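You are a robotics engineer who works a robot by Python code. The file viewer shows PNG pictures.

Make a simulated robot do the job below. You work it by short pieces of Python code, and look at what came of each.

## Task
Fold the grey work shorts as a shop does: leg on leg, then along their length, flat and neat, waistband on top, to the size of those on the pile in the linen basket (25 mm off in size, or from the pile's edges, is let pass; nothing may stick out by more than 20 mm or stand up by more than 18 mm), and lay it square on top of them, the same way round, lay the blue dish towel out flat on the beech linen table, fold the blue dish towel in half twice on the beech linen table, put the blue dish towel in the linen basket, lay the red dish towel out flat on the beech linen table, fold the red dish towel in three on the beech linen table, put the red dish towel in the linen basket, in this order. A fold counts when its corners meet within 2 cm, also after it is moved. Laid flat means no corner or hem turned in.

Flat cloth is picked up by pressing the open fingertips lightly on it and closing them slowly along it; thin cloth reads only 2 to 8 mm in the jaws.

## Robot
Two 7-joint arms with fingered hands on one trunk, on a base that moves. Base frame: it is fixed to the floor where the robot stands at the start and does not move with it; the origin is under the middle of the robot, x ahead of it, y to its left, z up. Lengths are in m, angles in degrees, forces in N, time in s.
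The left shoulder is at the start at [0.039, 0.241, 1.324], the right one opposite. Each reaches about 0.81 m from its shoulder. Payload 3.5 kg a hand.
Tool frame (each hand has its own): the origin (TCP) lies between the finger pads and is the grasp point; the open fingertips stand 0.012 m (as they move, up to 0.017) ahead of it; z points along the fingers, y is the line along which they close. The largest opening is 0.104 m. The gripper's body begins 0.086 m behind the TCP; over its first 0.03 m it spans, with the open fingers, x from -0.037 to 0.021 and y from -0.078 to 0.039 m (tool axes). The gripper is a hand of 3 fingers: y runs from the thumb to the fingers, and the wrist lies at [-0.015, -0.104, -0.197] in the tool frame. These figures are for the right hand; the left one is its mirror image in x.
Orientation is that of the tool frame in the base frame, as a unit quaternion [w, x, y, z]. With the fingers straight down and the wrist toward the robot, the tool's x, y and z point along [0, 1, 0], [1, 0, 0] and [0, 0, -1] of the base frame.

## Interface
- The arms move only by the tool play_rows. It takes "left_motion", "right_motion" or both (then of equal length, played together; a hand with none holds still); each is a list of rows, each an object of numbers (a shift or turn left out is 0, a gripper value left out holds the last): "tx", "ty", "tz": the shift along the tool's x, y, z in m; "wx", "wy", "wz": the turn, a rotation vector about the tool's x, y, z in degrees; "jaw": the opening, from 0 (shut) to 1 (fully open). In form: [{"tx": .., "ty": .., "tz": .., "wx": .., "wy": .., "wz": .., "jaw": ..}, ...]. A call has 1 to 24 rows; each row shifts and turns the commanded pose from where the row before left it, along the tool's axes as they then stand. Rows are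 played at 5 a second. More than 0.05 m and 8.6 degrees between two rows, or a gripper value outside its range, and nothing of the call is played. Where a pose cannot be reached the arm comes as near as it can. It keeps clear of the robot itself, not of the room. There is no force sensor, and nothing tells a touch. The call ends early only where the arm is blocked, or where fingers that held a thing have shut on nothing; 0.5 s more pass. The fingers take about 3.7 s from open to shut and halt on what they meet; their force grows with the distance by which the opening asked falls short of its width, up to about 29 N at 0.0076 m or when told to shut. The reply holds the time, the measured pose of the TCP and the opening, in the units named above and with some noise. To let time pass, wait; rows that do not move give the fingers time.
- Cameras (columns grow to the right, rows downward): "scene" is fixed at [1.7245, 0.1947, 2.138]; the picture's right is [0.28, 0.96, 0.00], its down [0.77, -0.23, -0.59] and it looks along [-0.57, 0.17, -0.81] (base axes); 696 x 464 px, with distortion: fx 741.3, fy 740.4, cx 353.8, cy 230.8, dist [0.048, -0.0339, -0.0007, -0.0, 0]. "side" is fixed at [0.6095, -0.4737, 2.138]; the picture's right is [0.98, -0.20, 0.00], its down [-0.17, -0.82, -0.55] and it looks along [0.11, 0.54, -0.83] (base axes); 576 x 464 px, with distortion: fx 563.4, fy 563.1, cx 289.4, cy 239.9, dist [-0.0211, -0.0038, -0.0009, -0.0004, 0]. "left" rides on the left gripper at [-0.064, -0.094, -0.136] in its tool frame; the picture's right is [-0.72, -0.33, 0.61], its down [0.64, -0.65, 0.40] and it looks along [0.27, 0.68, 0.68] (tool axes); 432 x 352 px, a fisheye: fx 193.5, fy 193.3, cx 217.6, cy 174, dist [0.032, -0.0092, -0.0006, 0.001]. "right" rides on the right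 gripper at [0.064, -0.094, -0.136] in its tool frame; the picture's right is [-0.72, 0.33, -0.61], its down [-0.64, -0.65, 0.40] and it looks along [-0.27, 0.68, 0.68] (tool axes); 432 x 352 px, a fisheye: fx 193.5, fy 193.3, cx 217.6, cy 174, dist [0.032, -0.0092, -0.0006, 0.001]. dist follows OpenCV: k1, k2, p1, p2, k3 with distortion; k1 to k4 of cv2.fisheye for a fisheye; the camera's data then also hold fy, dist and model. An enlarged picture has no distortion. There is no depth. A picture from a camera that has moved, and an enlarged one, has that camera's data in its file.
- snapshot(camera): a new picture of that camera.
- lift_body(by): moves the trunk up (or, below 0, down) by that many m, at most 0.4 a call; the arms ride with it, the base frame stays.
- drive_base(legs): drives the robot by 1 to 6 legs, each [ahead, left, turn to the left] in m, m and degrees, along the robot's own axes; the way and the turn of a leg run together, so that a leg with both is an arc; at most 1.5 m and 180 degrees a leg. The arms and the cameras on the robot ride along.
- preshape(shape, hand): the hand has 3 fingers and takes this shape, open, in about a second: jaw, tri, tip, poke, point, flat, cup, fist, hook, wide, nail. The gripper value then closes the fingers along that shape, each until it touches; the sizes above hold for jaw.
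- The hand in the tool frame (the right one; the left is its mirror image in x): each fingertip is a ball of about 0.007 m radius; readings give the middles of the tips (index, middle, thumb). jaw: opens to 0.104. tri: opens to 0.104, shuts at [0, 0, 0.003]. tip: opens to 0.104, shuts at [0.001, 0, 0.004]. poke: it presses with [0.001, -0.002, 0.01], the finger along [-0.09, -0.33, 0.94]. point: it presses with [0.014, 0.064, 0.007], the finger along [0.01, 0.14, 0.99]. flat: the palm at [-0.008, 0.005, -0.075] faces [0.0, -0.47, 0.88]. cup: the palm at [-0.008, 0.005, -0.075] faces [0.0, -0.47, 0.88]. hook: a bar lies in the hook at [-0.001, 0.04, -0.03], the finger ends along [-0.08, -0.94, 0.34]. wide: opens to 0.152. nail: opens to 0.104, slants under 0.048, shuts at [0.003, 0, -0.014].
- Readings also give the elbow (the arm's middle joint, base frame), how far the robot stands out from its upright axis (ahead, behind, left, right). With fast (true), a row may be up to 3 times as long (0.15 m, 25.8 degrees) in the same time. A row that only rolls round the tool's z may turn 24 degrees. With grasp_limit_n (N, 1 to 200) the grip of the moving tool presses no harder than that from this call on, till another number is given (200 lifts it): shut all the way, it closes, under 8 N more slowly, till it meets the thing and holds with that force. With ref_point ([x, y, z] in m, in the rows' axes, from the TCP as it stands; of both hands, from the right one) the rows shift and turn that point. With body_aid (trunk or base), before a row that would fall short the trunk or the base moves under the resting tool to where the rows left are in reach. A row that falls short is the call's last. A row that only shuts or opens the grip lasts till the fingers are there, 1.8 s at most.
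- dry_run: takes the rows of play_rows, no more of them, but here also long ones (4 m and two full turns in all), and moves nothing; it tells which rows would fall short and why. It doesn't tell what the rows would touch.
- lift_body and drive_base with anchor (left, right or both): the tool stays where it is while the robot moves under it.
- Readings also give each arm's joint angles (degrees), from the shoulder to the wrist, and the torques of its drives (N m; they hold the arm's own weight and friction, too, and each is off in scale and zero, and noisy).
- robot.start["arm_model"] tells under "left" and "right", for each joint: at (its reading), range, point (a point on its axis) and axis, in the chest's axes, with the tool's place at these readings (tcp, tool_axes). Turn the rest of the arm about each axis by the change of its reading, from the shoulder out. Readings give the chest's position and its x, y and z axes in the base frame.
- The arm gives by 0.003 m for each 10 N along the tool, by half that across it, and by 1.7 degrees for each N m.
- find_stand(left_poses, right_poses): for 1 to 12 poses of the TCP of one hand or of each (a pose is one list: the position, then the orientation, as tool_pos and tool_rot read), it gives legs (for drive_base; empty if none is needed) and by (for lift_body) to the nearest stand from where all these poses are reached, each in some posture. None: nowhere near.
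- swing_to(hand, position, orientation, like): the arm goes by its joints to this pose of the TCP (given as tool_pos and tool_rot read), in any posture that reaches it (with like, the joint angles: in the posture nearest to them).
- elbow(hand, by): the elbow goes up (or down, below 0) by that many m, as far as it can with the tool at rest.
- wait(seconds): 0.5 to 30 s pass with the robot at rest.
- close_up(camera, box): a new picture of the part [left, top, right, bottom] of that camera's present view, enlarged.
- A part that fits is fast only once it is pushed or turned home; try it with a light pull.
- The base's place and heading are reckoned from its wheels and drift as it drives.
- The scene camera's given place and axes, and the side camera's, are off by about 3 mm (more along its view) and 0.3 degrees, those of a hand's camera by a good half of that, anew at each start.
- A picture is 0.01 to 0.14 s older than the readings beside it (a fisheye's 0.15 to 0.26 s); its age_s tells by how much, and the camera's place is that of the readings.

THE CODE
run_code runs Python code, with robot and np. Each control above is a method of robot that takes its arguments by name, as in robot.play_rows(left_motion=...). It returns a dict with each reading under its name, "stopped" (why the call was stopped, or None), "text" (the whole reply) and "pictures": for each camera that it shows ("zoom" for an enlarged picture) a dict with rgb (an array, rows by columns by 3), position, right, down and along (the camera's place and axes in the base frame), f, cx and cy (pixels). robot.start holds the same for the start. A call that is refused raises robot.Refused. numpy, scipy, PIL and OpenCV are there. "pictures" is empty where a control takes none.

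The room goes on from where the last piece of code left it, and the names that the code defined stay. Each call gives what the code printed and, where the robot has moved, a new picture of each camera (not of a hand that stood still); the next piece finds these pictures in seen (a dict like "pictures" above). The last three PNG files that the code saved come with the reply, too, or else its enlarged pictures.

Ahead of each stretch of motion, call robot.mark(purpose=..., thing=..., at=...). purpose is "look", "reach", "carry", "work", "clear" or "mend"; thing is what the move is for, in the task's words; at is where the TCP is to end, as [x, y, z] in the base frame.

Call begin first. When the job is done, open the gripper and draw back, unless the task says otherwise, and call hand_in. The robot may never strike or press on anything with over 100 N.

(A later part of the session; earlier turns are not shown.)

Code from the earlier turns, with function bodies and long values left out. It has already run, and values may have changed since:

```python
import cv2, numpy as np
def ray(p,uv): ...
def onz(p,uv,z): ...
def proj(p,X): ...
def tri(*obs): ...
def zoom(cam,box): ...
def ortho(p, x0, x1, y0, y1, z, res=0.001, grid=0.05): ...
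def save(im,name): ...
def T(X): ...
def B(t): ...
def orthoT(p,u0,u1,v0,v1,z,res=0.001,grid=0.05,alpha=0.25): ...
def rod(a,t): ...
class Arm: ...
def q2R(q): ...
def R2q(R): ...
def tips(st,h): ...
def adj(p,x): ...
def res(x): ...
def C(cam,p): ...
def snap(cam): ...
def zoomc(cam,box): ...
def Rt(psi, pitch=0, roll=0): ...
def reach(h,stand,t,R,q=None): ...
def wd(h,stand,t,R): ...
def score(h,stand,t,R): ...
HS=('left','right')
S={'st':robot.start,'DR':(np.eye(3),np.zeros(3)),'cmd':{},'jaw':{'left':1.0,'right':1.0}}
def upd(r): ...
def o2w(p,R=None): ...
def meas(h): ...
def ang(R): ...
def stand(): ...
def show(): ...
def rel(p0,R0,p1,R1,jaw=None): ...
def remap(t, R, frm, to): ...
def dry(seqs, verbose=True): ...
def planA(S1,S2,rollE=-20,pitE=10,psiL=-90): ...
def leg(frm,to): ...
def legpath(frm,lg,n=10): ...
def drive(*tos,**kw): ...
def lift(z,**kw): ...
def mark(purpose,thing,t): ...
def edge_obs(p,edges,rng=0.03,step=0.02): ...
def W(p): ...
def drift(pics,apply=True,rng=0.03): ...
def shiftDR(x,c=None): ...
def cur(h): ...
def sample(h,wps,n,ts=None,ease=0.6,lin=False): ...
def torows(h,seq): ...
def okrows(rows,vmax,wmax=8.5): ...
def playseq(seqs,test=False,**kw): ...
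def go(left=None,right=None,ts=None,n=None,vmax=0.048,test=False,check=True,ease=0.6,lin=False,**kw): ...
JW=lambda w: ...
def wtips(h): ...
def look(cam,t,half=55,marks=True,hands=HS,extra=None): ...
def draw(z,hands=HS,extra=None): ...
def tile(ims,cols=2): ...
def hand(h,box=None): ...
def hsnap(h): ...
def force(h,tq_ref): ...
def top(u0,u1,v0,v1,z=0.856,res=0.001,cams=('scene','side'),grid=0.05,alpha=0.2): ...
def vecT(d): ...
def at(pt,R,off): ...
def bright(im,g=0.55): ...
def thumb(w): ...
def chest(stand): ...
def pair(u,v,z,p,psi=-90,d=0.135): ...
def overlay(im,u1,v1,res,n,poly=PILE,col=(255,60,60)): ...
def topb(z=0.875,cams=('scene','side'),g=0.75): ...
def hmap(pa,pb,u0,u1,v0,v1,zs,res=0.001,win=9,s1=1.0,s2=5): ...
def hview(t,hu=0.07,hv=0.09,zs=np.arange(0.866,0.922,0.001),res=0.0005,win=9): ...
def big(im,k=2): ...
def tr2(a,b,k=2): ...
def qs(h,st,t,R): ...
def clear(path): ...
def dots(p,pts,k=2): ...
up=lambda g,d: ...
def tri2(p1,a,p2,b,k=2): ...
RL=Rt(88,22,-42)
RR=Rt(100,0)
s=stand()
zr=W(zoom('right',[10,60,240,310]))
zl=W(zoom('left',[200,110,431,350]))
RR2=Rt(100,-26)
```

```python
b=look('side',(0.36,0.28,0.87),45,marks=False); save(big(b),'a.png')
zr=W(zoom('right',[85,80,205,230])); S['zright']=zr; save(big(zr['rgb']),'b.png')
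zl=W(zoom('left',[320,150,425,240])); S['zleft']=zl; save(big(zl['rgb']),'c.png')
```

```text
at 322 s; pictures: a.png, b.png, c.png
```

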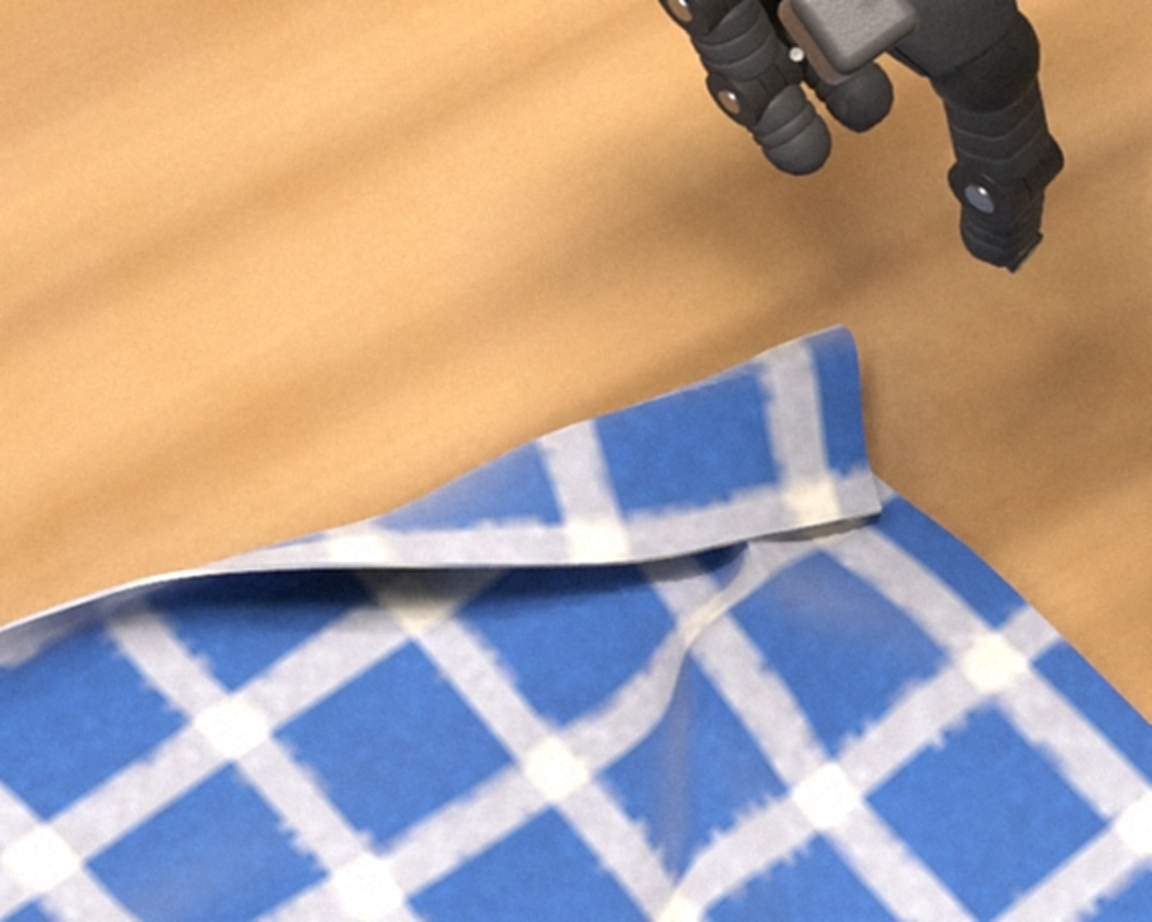

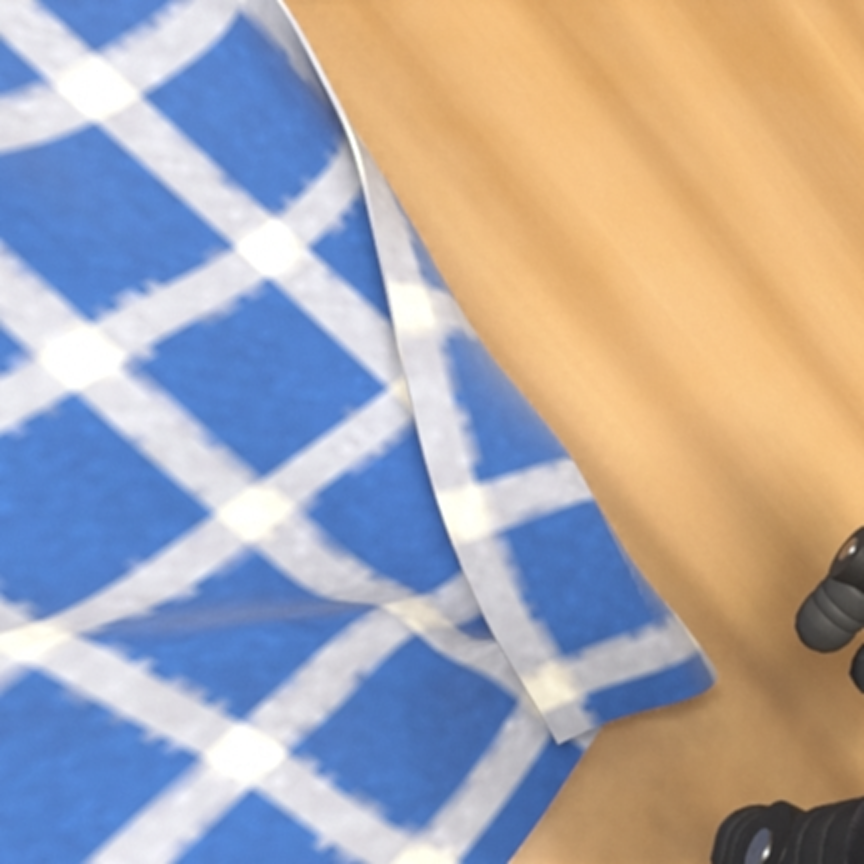

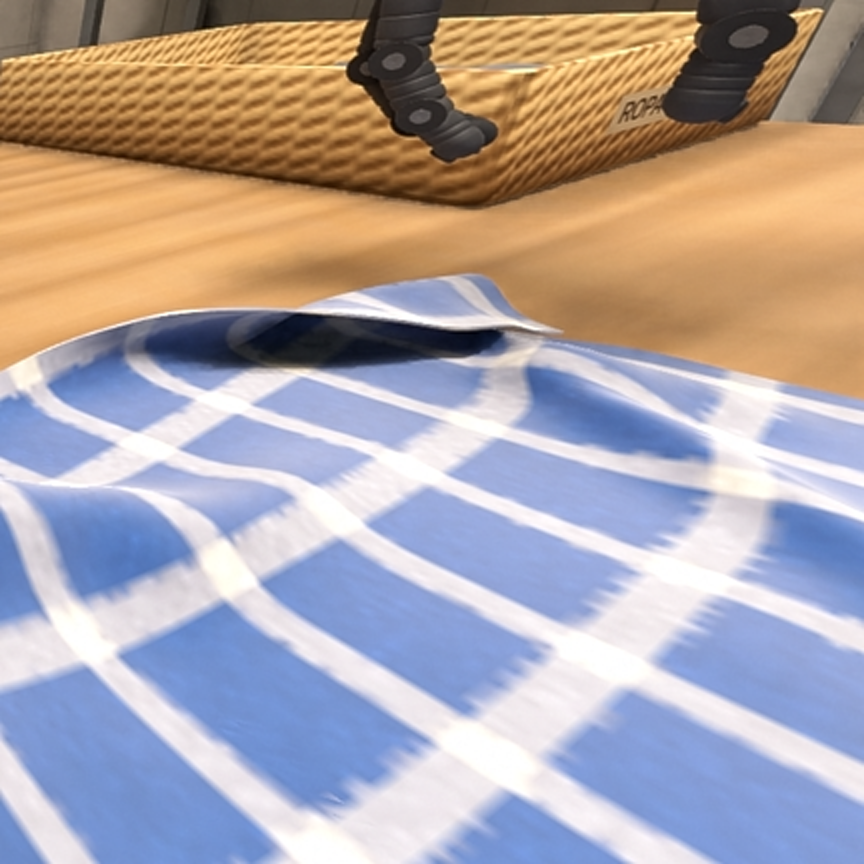

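```python
pb=S['zside']; pr=S['zright']
for n,a,b in [('corner',(880,513),(557,742)),('x8',(808,500),(550,685)),('x7',(598,540),(462,513)),('x6',(358,550),(412,305)),('fold end',(848,327),(716,683)),('fold7',(565,428),(582,478)),('base a',(556,770),(255,515)),('base b',(232,728),(270,248)),('ridge',(697,625),(412,612))]:
    print(n,tri2(pb,a,pr,b))
```

```text
corner (array([0.4155, 0.2508, 0.8423]), [0.0008, 0.0008])
x8 (array([0.402 , 0.2581, 0.8498]), [0.0008, 0.0008])
x7 (array([0.3552, 0.2673, 0.8645]), [0.0015, 0.0015])
x6 (array([0.3104, 0.2888, 0.873 ]), [0.0021, 0.0021])
fold end (array([0.4358, 0.2944, 0.8414]), [0.0015, 0.0015])
fold7 (array([0.3656, 0.297 , 0.8605]), [0.002, 0.002])
base a (array([0.3247, 0.2357, 0.8436]), [0.001, 0.001])
base b (array([0.2735, 0.28  , 0.847 ]), [0.0015, 0.0015])
ridge (array([0.3657, 0.2456, 0.85  ]), [0.0011, 0.0011])
at 322 s; pictures: none, as the robot has not moved
```

```python
mark('mend','blue dish towel',(0.44,0.38,0.89))
w=0.075; j=JW(w); Rb=Rt(88,30)
pts=[(0.335,0.235,0.895),(0.315,0.25,0.866),(0.322,0.288,0.865),(0.36,0.306,0.868),(0.40,0.320,0.867),(0.44,0.335,0.866)]
R_=[at(pts[0],Rt(92,14),thumb(w))+(j,)]+[at(p,Rb,thumb(w))+(j,) for p in pts[1:]]
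RL2=Rt(88,40,-42)
L_=[((0.042,0.30,0.90),Rt(88,32,-42),0)]+[((0.042,0.312,0.895),RL2,0)]*5
go(left=L_,right=R_,ts=[6,9,11,13,15,17],n=17)
show()
save(big(look('side',(0.25,0.26,0.87),85,marks=False)),'a.png')
```

```text
dry: 17 rows ok
t 326.4 stand [ 0.2407 -0.3097 90.8864  1.2659]
  left [0.0418 0.3121 0.8944] [ 87.8  39.7 -41.9] w 0.0066 elbow [-0.0693 -0.117   1.008 ] q [29.1, 12.8, -1.6, 55.5, 107.4, -41.3, -69.1]
  right [0.4415 0.3712 0.8904] [87.9 29.8  0. ] w 0.076 elbow [ 0.6051 -0.0288  1.109 ] q [59.3, 30.4, -80.2, 70.0, -11.5, -41.2, 91.6]
at 326 s; pictures: scene, right, left, side, a.png
```

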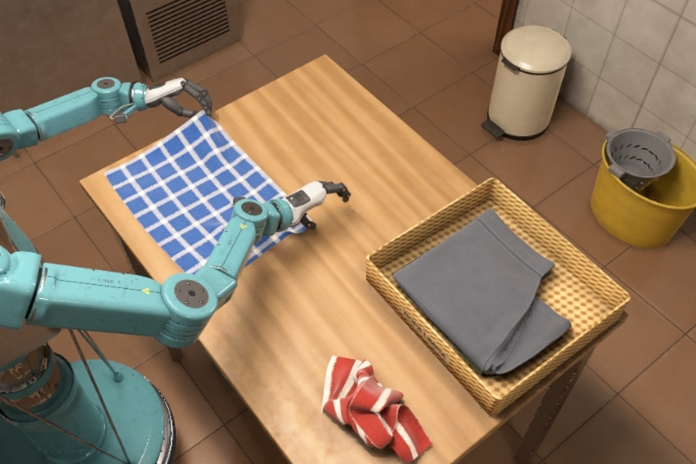

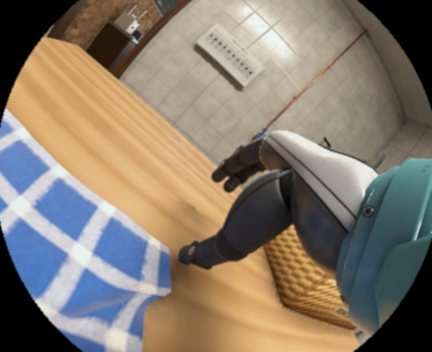

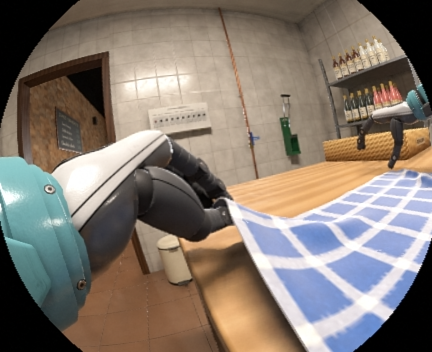

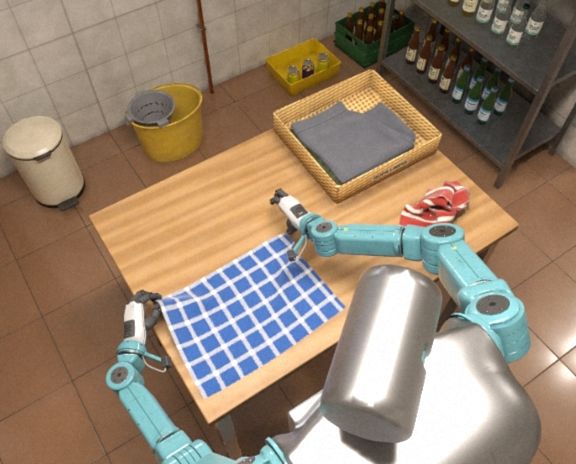

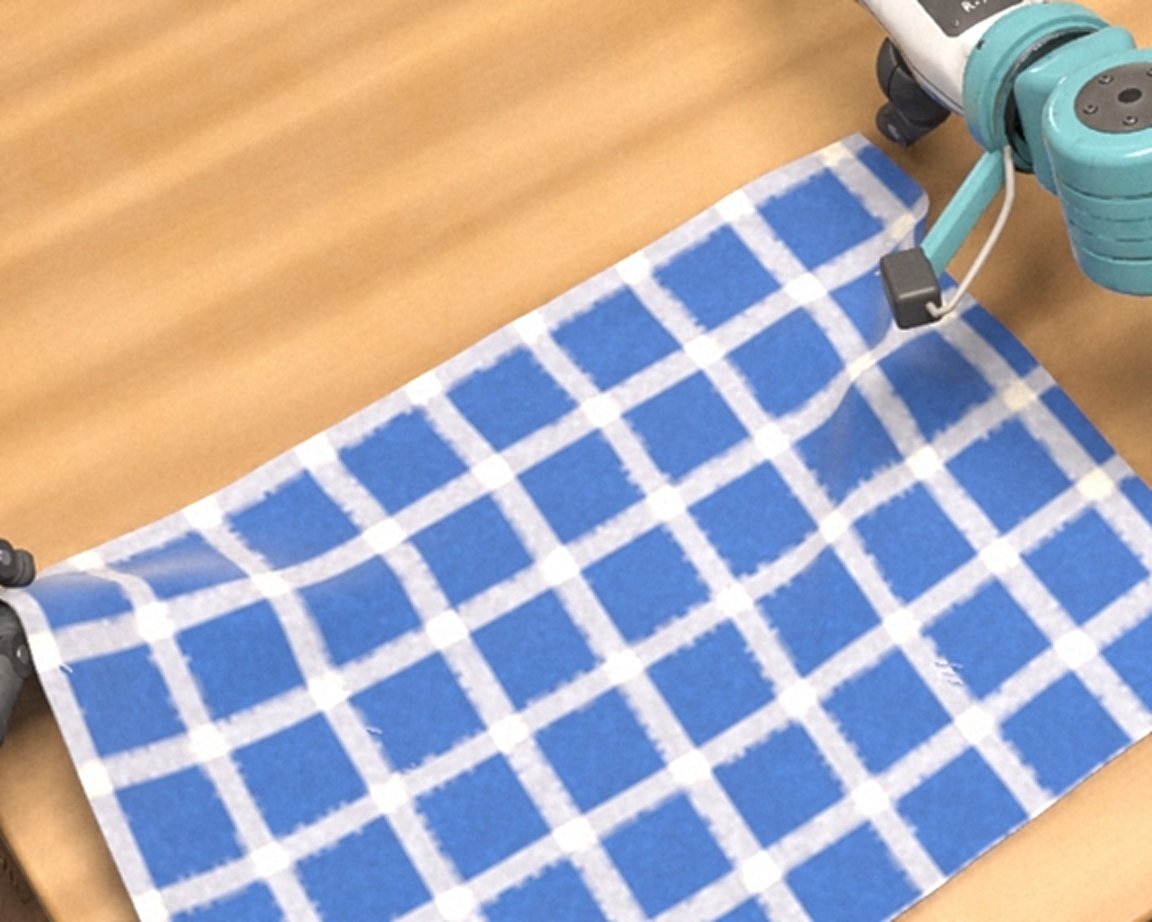

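```python
mark('clear','blue dish towel',(0.0,0.31,0.93))
go(left=[((0.040,0.314,0.894),RL2,JW(0.016)),((0.005,0.315,0.90),RL2,JW(0.026)),((0.0,0.31,0.93),Rt(88,25,-28),JW(0.04))],ts=[3,6,9],n=9)
show()
save(top(-0.02,0.5,0.0,0.40,z=0.853,res=0.0006,cams=('side','scene')),'c.png')
zr=W(zoom('right',[20,120,240,350])); zl=W(zoom('left',[200,150,431,350]))
save(tile([big(zl['rgb']),big(zr['rgb'])]),'b.png')
```

```text
dry: 9 rows ok
t 328.8 stand [ 0.2407 -0.3097 90.8864  1.2656]
  left [-0.0004  0.3102  0.93  ] [ 87.9  25.1 -27.7] w 0.0398 elbow [-0.1527 -0.1282  1.039 ] q [30.4, 31.8, -22.3, 79.6, 63.1, -30.2, -1.0]
  right [0.4413 0.3712 0.8907] [87.9 29.8  0. ] w 0.076 elbow [ 0.6051 -0.0288  1.109 ] q [59.4, 30.5, -80.1, 70.1, -11.4, -41.2, 91.5]
at 329 s; pictures: scene, left, side, c.png, b.png
```

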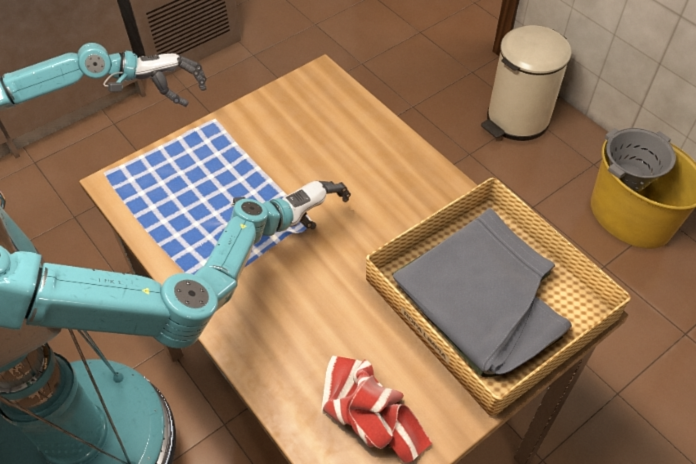

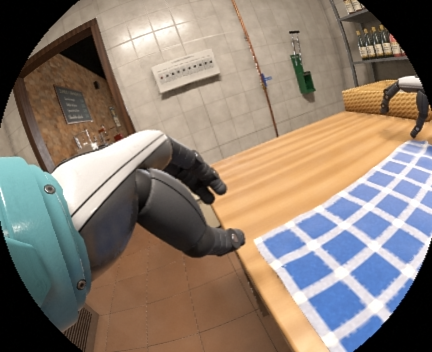

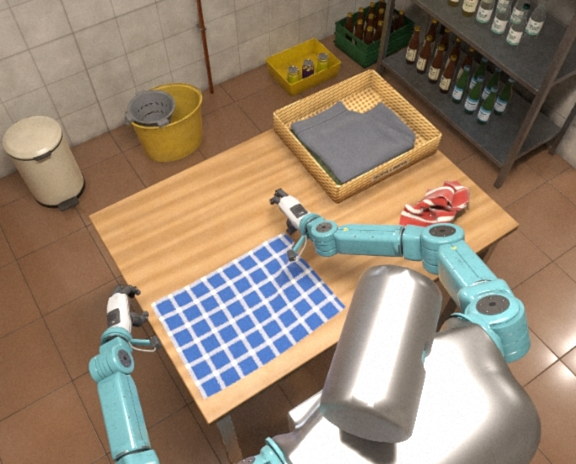

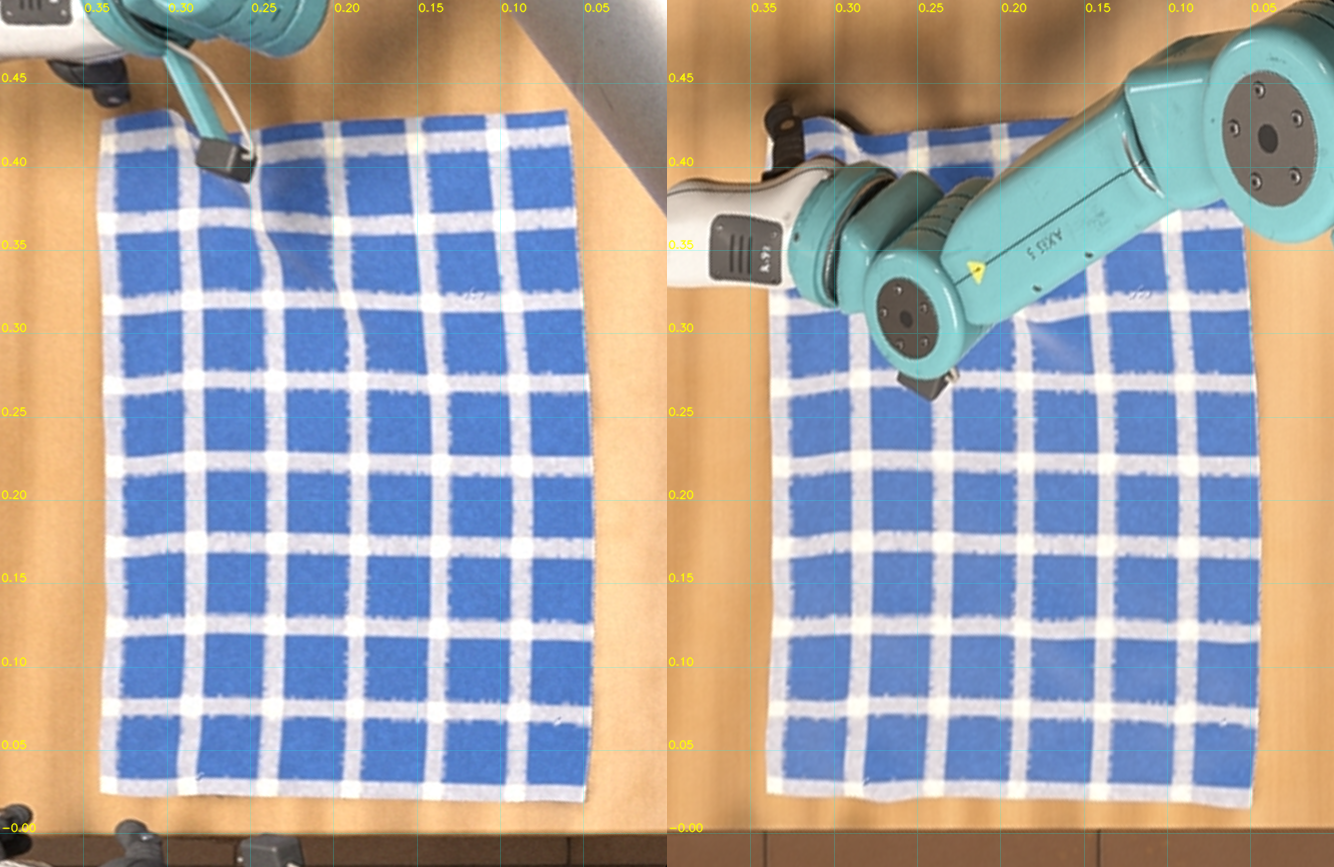

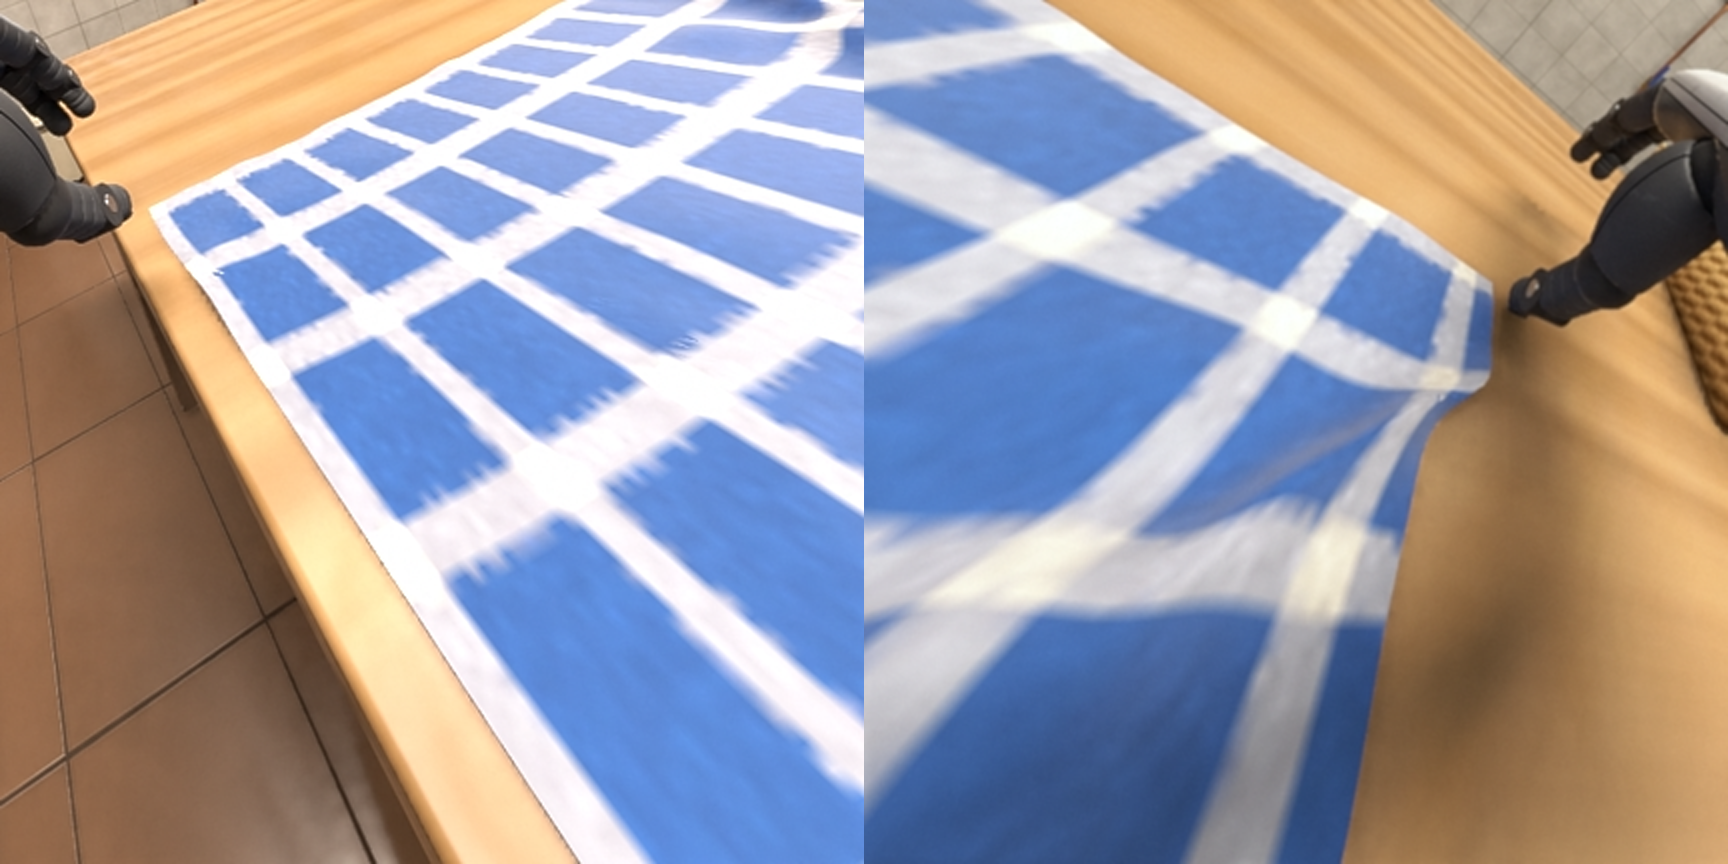

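```python
mark('work','blue dish towel',(0.415,0.37,0.87))
w=0.055; j=JW(w); Rb=Rt(92,12)
S['cmd'].pop('right',None)
R_=[at((0.425,0.328,0.878),Rt(90,20),thumb(0.065))+(JW(0.065),),at((0.412,0.322,0.868),Rb,thumb(w))+(j,),at((0.412,0.322,0.8575),Rb,thumb(w))+(j,),at((0.414,0.340,0.8575),Rb,thumb(w))+(j,),at((0.414,0.338,0.885),Rb,thumb(w))+(j,)]
go(right=R_,ts=[2,4,6,9,11],n=11,lin=True,ease=0)
show()
save(top(-0.02,0.5,0.0,0.40,z=0.853,res=0.0006,cams=('side','scene')),'c.png')
zr=W(zoom('right',[20,120,240,350])); zl=W(zoom('left',[300,110,431,230]))
save(tile([big(zl['rgb']),big(zr['rgb'])]),'b.png')
```

```text
dry: 11 rows ok
t 331.4 stand [ 0.2407 -0.3097 90.8864  1.2658]
  left [-0.0002  0.3104  0.93  ] [ 87.8  25.1 -27.8] w 0.0398 elbow [-0.1527 -0.1282  1.039 ] q [30.4, 31.8, -22.3, 79.5, 63.4, -30.2, -1.2]
  right [0.4129 0.3706 0.8946] [91.8 12.4  0. ] w 0.0562 elbow [0.5807 0.0054 1.152 ] q [71.3, 25.7, -87.7, 62.8, 28.4, -40.5, 65.0]
at 331 s; pictures: scene, right, side, c.png, b.png
```

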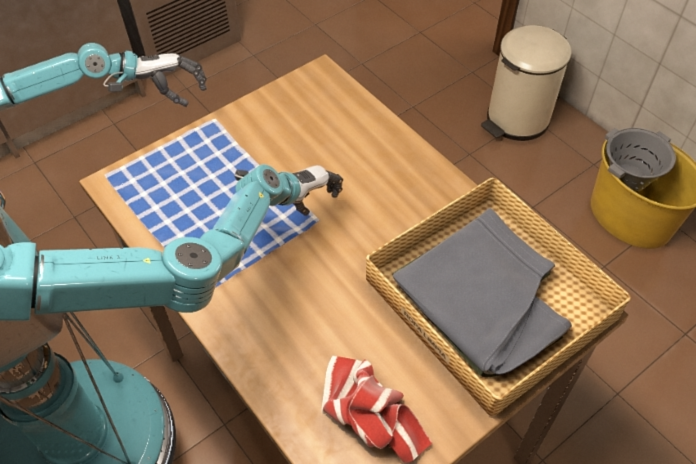

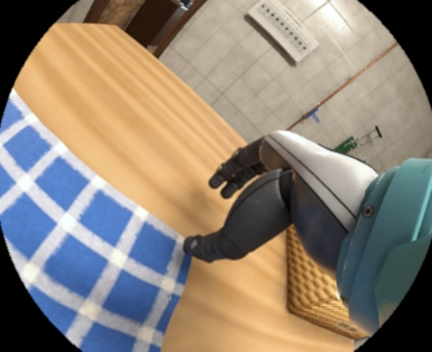

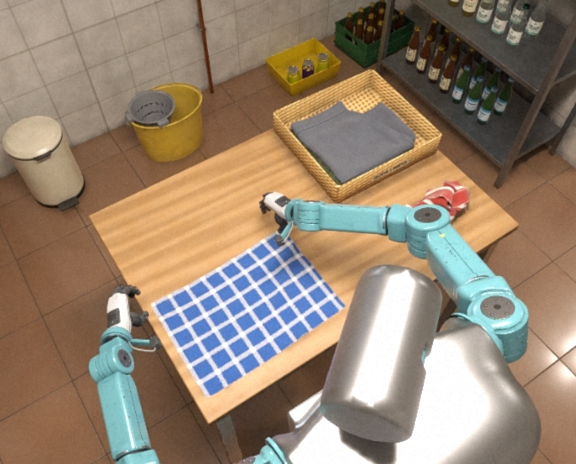

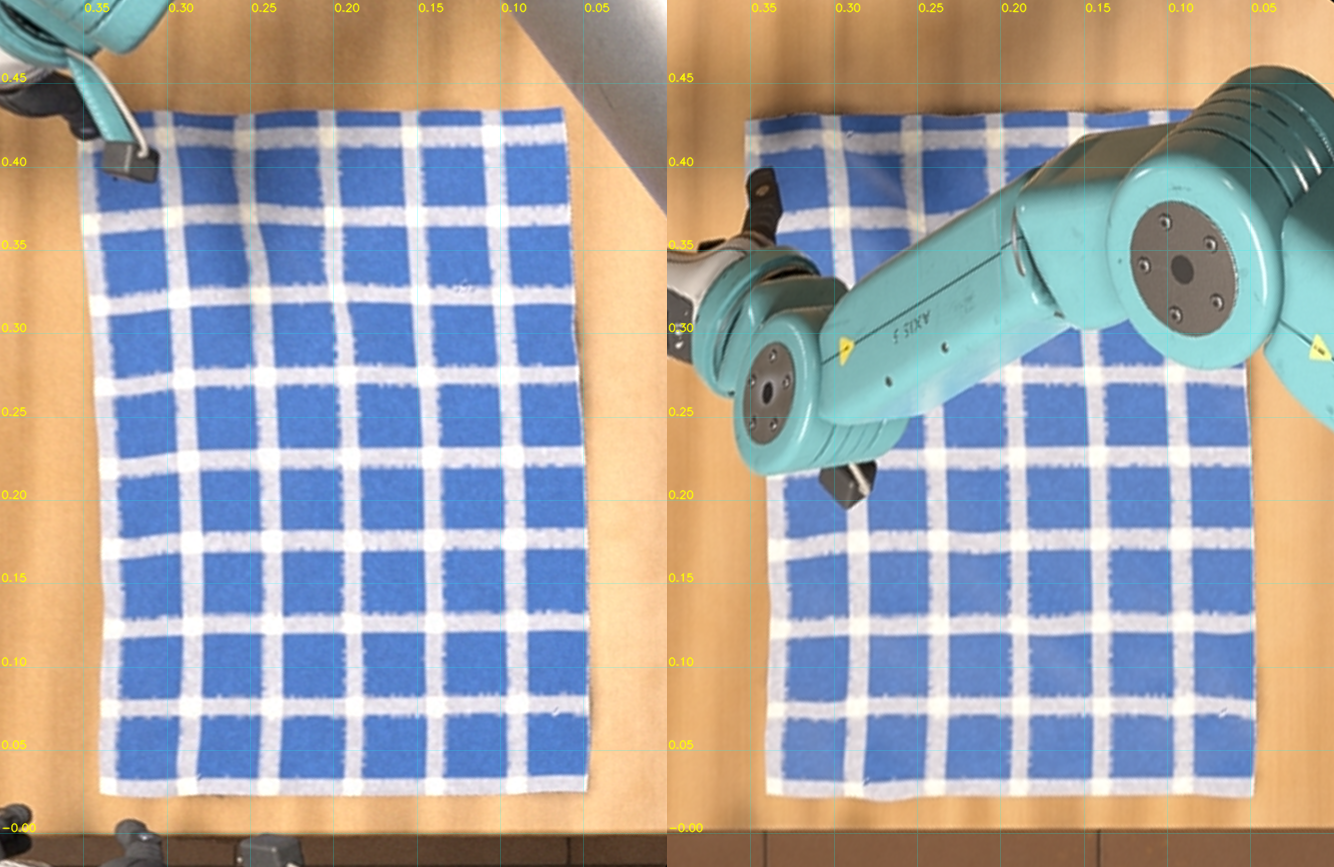

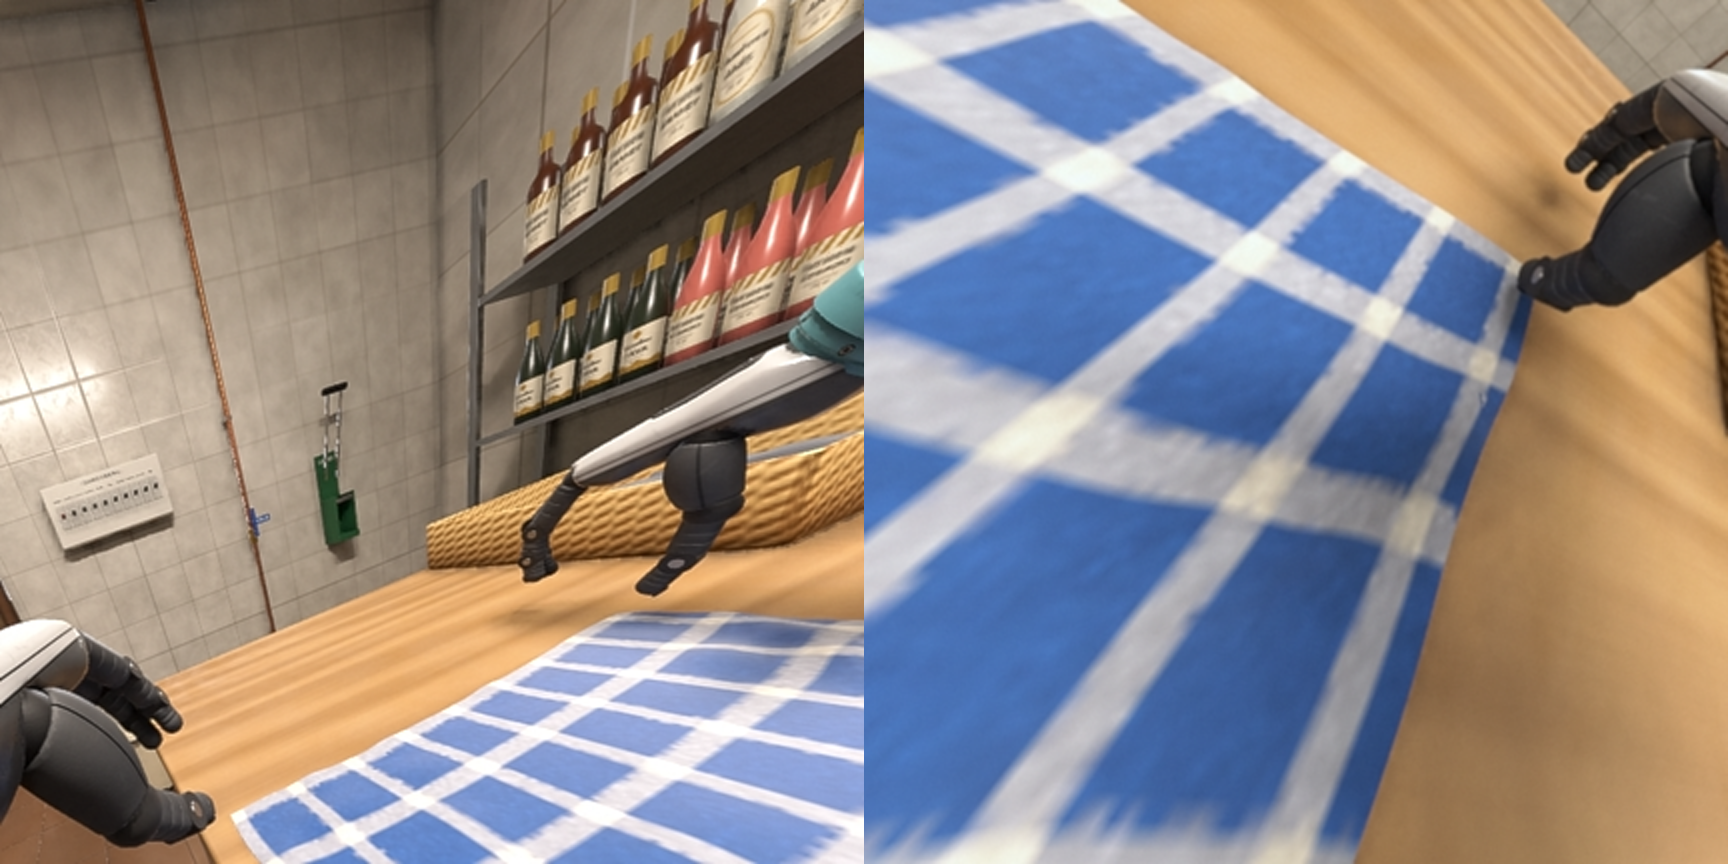

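```python
SG={'left':-1,'right':1}
def mid(h,w): return (-0.011*SG[h],w/2+0.007,0.004)
def fing(h,w): return (-0.0025*SG[h],w/2+0.007,0.004)
def Rs(h,p,roll,psi=90): return Rt(psi,p,SG[h]*roll)
for sv in (-0.31,-0.40):
  for roll in (25,40):
    F=(0.2407,sv,90.9,1.2658); print(F,roll)
    seq={}
    for h,u in (('left',0.043),('right',0.415)):
        w=0.075
        seq[h]=[(F,)+at((u,0.10,0.857),Rs(h,-2,roll*0.5),mid(h,w)),(F,)+at((u,0.015,0.857),Rs(h,25,roll),mid(h,w)),(F,(u,-0.013,0.861),Rs(h,55,roll)),(F,(u,0.02,0.94),Rs(h,40,roll)),(F,(u,0.113,0.975),Rs(h,20,roll)),(F,(u,0.236,0.87),Rs(h,0,roll*0.6))]
    print([qs('right',*g) for g in seq['right']])
    r=dry(seq,verbose=False); print('\n'.join(l for l in r['text'].split('\n') if 'fingertips' not in l))
```

```text
(0.2407, -0.31, 90.9, 1.2658) 25
[([-8, 16, -13, 131, 10, -77, 27], 0.0, 0.296), ([-43, 23, -9, 127, 8, -9, 25], 0.0, 0.312), ([-39, 17, -8, 107, -1, 35, 22], 0.0001, 0.393), ([-41, 24, -4, 136, 9, -6, 23], 0.0003, 0.273), ([-7, 24, -3, 137, 25, -58, 27], 0.0, 0.267), ([23, 13, -12, 94, 20, -70, 20], 0.0, 0.437)]
every row is in reach
(0.2407, -0.31, 90.9, 1.2658) 40
[([-10, 18, -8, 129, 20, -71, 27], 0.0, 0.301), ([-37, 42, -16, 119, 33, 8, 23], 0.0001, 0.346), ([-30, 35, -21, 100, 14, 44, 24], 0.0, 0.419), ([-37, 43, -9, 127, 33, 10, 21], 0.0, 0.309), ([-10, 31, 0, 129, 49, -42, 23], 0.0001, 0.301), ([22, 16, -10, 92, 31, -65, 19], 0.0, 0.444)]
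every row is in reach
(0.2407, -0.4, 90.9, 1.2658) 25
[([9, 14, -13, 114, 14, -77, 24], 0.0, 0.366), ([-25, 23, -11, 120, 15, -19, 24], 0.0, 0.34), ([-24, 19, -11, 102, 4, 26, 22], 0.0001, 0.411), ([-20, 24, -7, 127, 15, -16, 22], 0.0001, 0.313), ([10, 21, -7, 120, 28, -58, 24], 0.0, 0.342), ([41, 10, -14, 66, 23, -60, 14], 0.0001, 0.518)]
every row is in reach
(0.2407, -0.4, 90.9, 1.2658) 40
[([7, 16, -10, 113, 23, -72, 24], 0.0003, 0.369), ([-18, 42, -22, 112, 45, 0, 19], 0.0001, 0.375), ([-13, 37, -28, 93, 21, 39, 25], 0.0, 0.441), ([-15, 44, -17, 118, 43, 3, 18], 0.0, 0.349), ([9, 28, -6, 112, 52, -45, 19], 0.0, 0.371), ([41, 12, -13, 64, 35, -57, 11], 0.0001, 0.524)]
every row is in reach
at 331 s; pictures: scene, side
```

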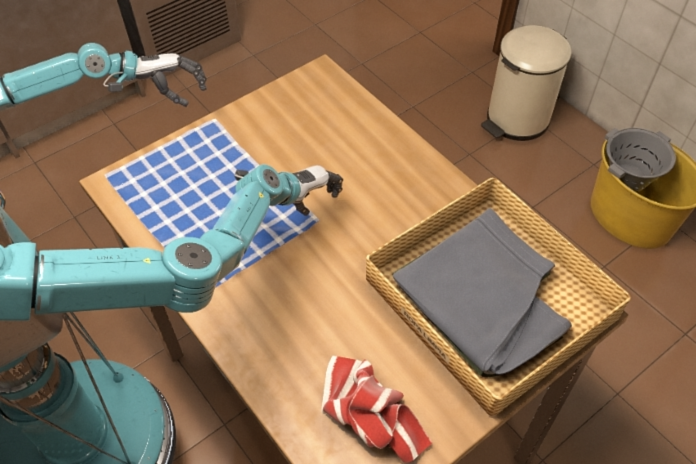

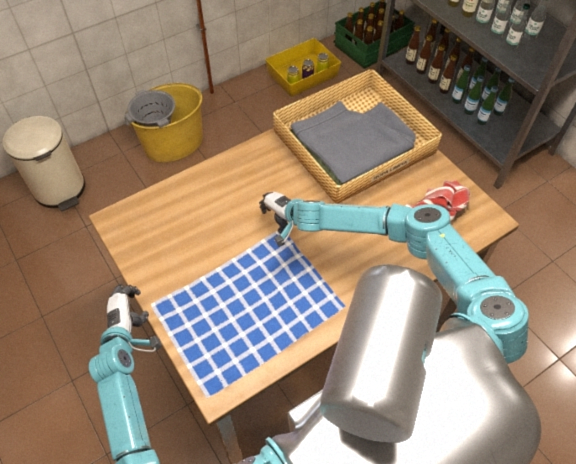

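```python
mark('reach','blue dish towel',(0.07,0.05,0.86))
w=0.07; j=JW(w); S['cmd']={}
P0={'left':np.array([0.068,0.095,0.857]),'right':np.array([0.408,0.111,0.857])}
seq={h:[at(P0[h]+[0,0.10,0.05],Rs(h,6,14),mid(h,w))+(j,),at(P0[h]+[0,0,0.015],Rs(h,-2,12),mid(h,w))+(j,)] for h in HS}
go(**seq,n=10)
show()
def hfield(u0,u1,v0,v1,zs=np.arange(0.846,0.88,0.001),res=0.001,step=22,ref=0.851,thr=0.5,k=2):
    top(u0,u1,v0,v1,z=0.855); pa,pb=S['tscene'],S['tside']
    Hm,Q=hmap(pa,pb,u0,u1,v0,v1,zs,res=res,win=21,s1=1.2,s2=8)
    base=cv2.resize(orthoT(pb,u0,u1,v0,v1,0.855,res=res,grid=0.05),None,fx=k,fy=k)
    for r in range(10,Hm.shape[0],step):
        for c in range(10,Hm.shape[1],step):
            if Q[r,c]>thr: cv2.putText(base,'%d'%round((Hm[r,c]-ref)*1000),(k*c-6,k*r+5),0,0.5,(255,0,0),2,cv2.LINE_AA)
    return base
save(hfield(0.0,0.46,0.03,0.38),'a.png')
```

```text
dry: 10 rows ok
t 334.0 stand [ 0.2407 -0.3097 90.8864  1.2653]
  left [0.0789 0.0525 0.8805] [ 89.9  -2.1 -12.1] w 0.0686 elbow [-0.1324 -0.2622  0.99  ] q [-0.2, 27.9, -23.8, 131.8, 12.1, -78.3, 40.8]
  right [0.399  0.0692 0.8816] [90.1 -2.2 11.9] w 0.0694 elbow [ 0.714  -0.1094  1.141 ] q [54.3, 56.8, -88.7, 130.1, 16.7, -65.0, 92.3]
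at 334 s; pictures: scene, right, left, side, a.png
```

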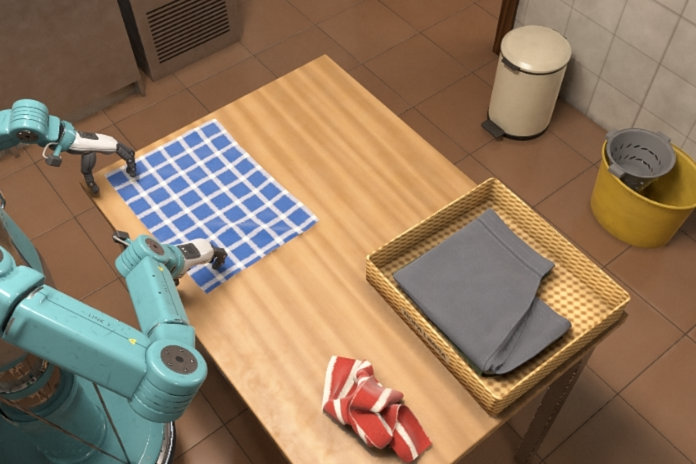

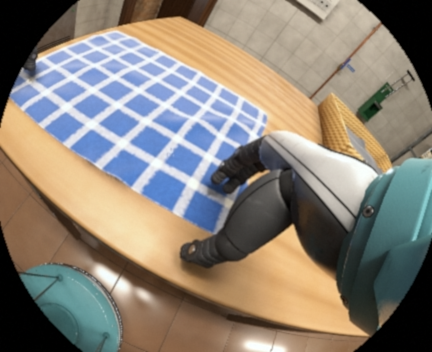

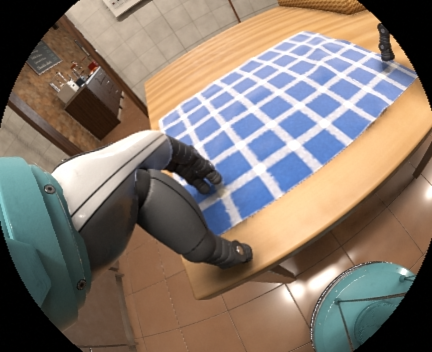

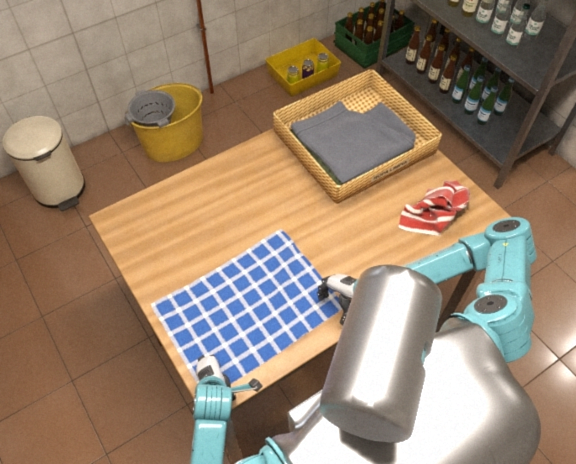

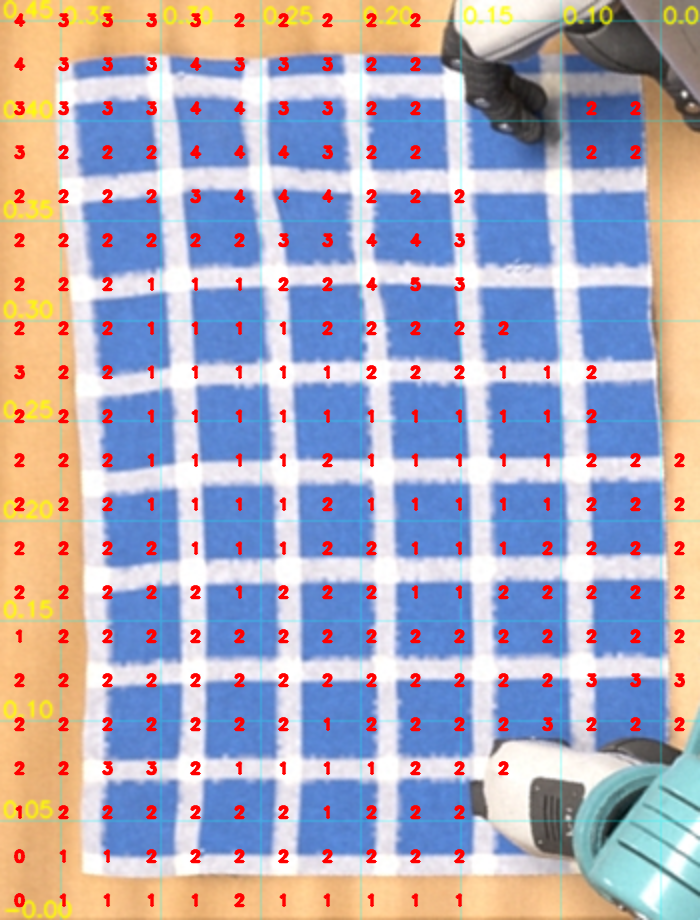

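```python
mark('work','blue dish towel',(-0.01,-0.013,0.861))
P1={'left':np.array([0.015,0.015,0.857]),'right':np.array([0.355,0.015,0.857])}
seq={h:[at(P0[h],Rs(h,-2,12),mid(h,w))+(j,),at(P1[h],Rs(h,-2,12),mid(h,w))+(j,)] for h in HS}
CL={'left':np.array([-0.008,-0.016,0.860]),'right':np.array([0.360,-0.016,0.860])}
for h in HS:
    seq[h]+=[at(P1[h]+[0,-0.003,0.012],Rs(h,10,15),mid(h,w))+(j,),at((CL[h][0]+SG[h]*0.008,0.004,0.874),Rs(h,32,22),mid(h,0.055))+(JW(0.055),),(CL[h]+[0,-0.004,-0.002],Rs(h,50,25),JW(0.036))]
go(**seq,ts=[2,8,10,13,16],n=16,lin=True,ease=0)
show()
save(tile([big(hand('left')),big(hand('right'))]),'b.png')
save(top(-0.08,0.44,-0.08,0.32,z=0.853,res=0.0006,cams=('side','scene')),'c.png')
```

```text
dry: 16 rows ok
t 337.7 stand [ 0.2407 -0.3097 90.8864  1.2659]
  left [-0.0061 -0.0207  0.8584] [ 90.4  50.1 -25.1] w 0.0402 elbow [-0.1173 -0.4467  1.053 ] q [-41.8, 23.1, 0.7, 107.1, -6.1, 32.7, 37.1]
  right [ 0.361  -0.0203  0.8599] [90.5 49.9 25. ] w 0.0402 elbow [ 0.6853 -0.1865  1.053 ] q [24.9, 48.3, -107.9, 111.3, -87.9, -80.1, 135.7]
at 338 s; pictures: scene, right, left, side, b.png, c.png
```

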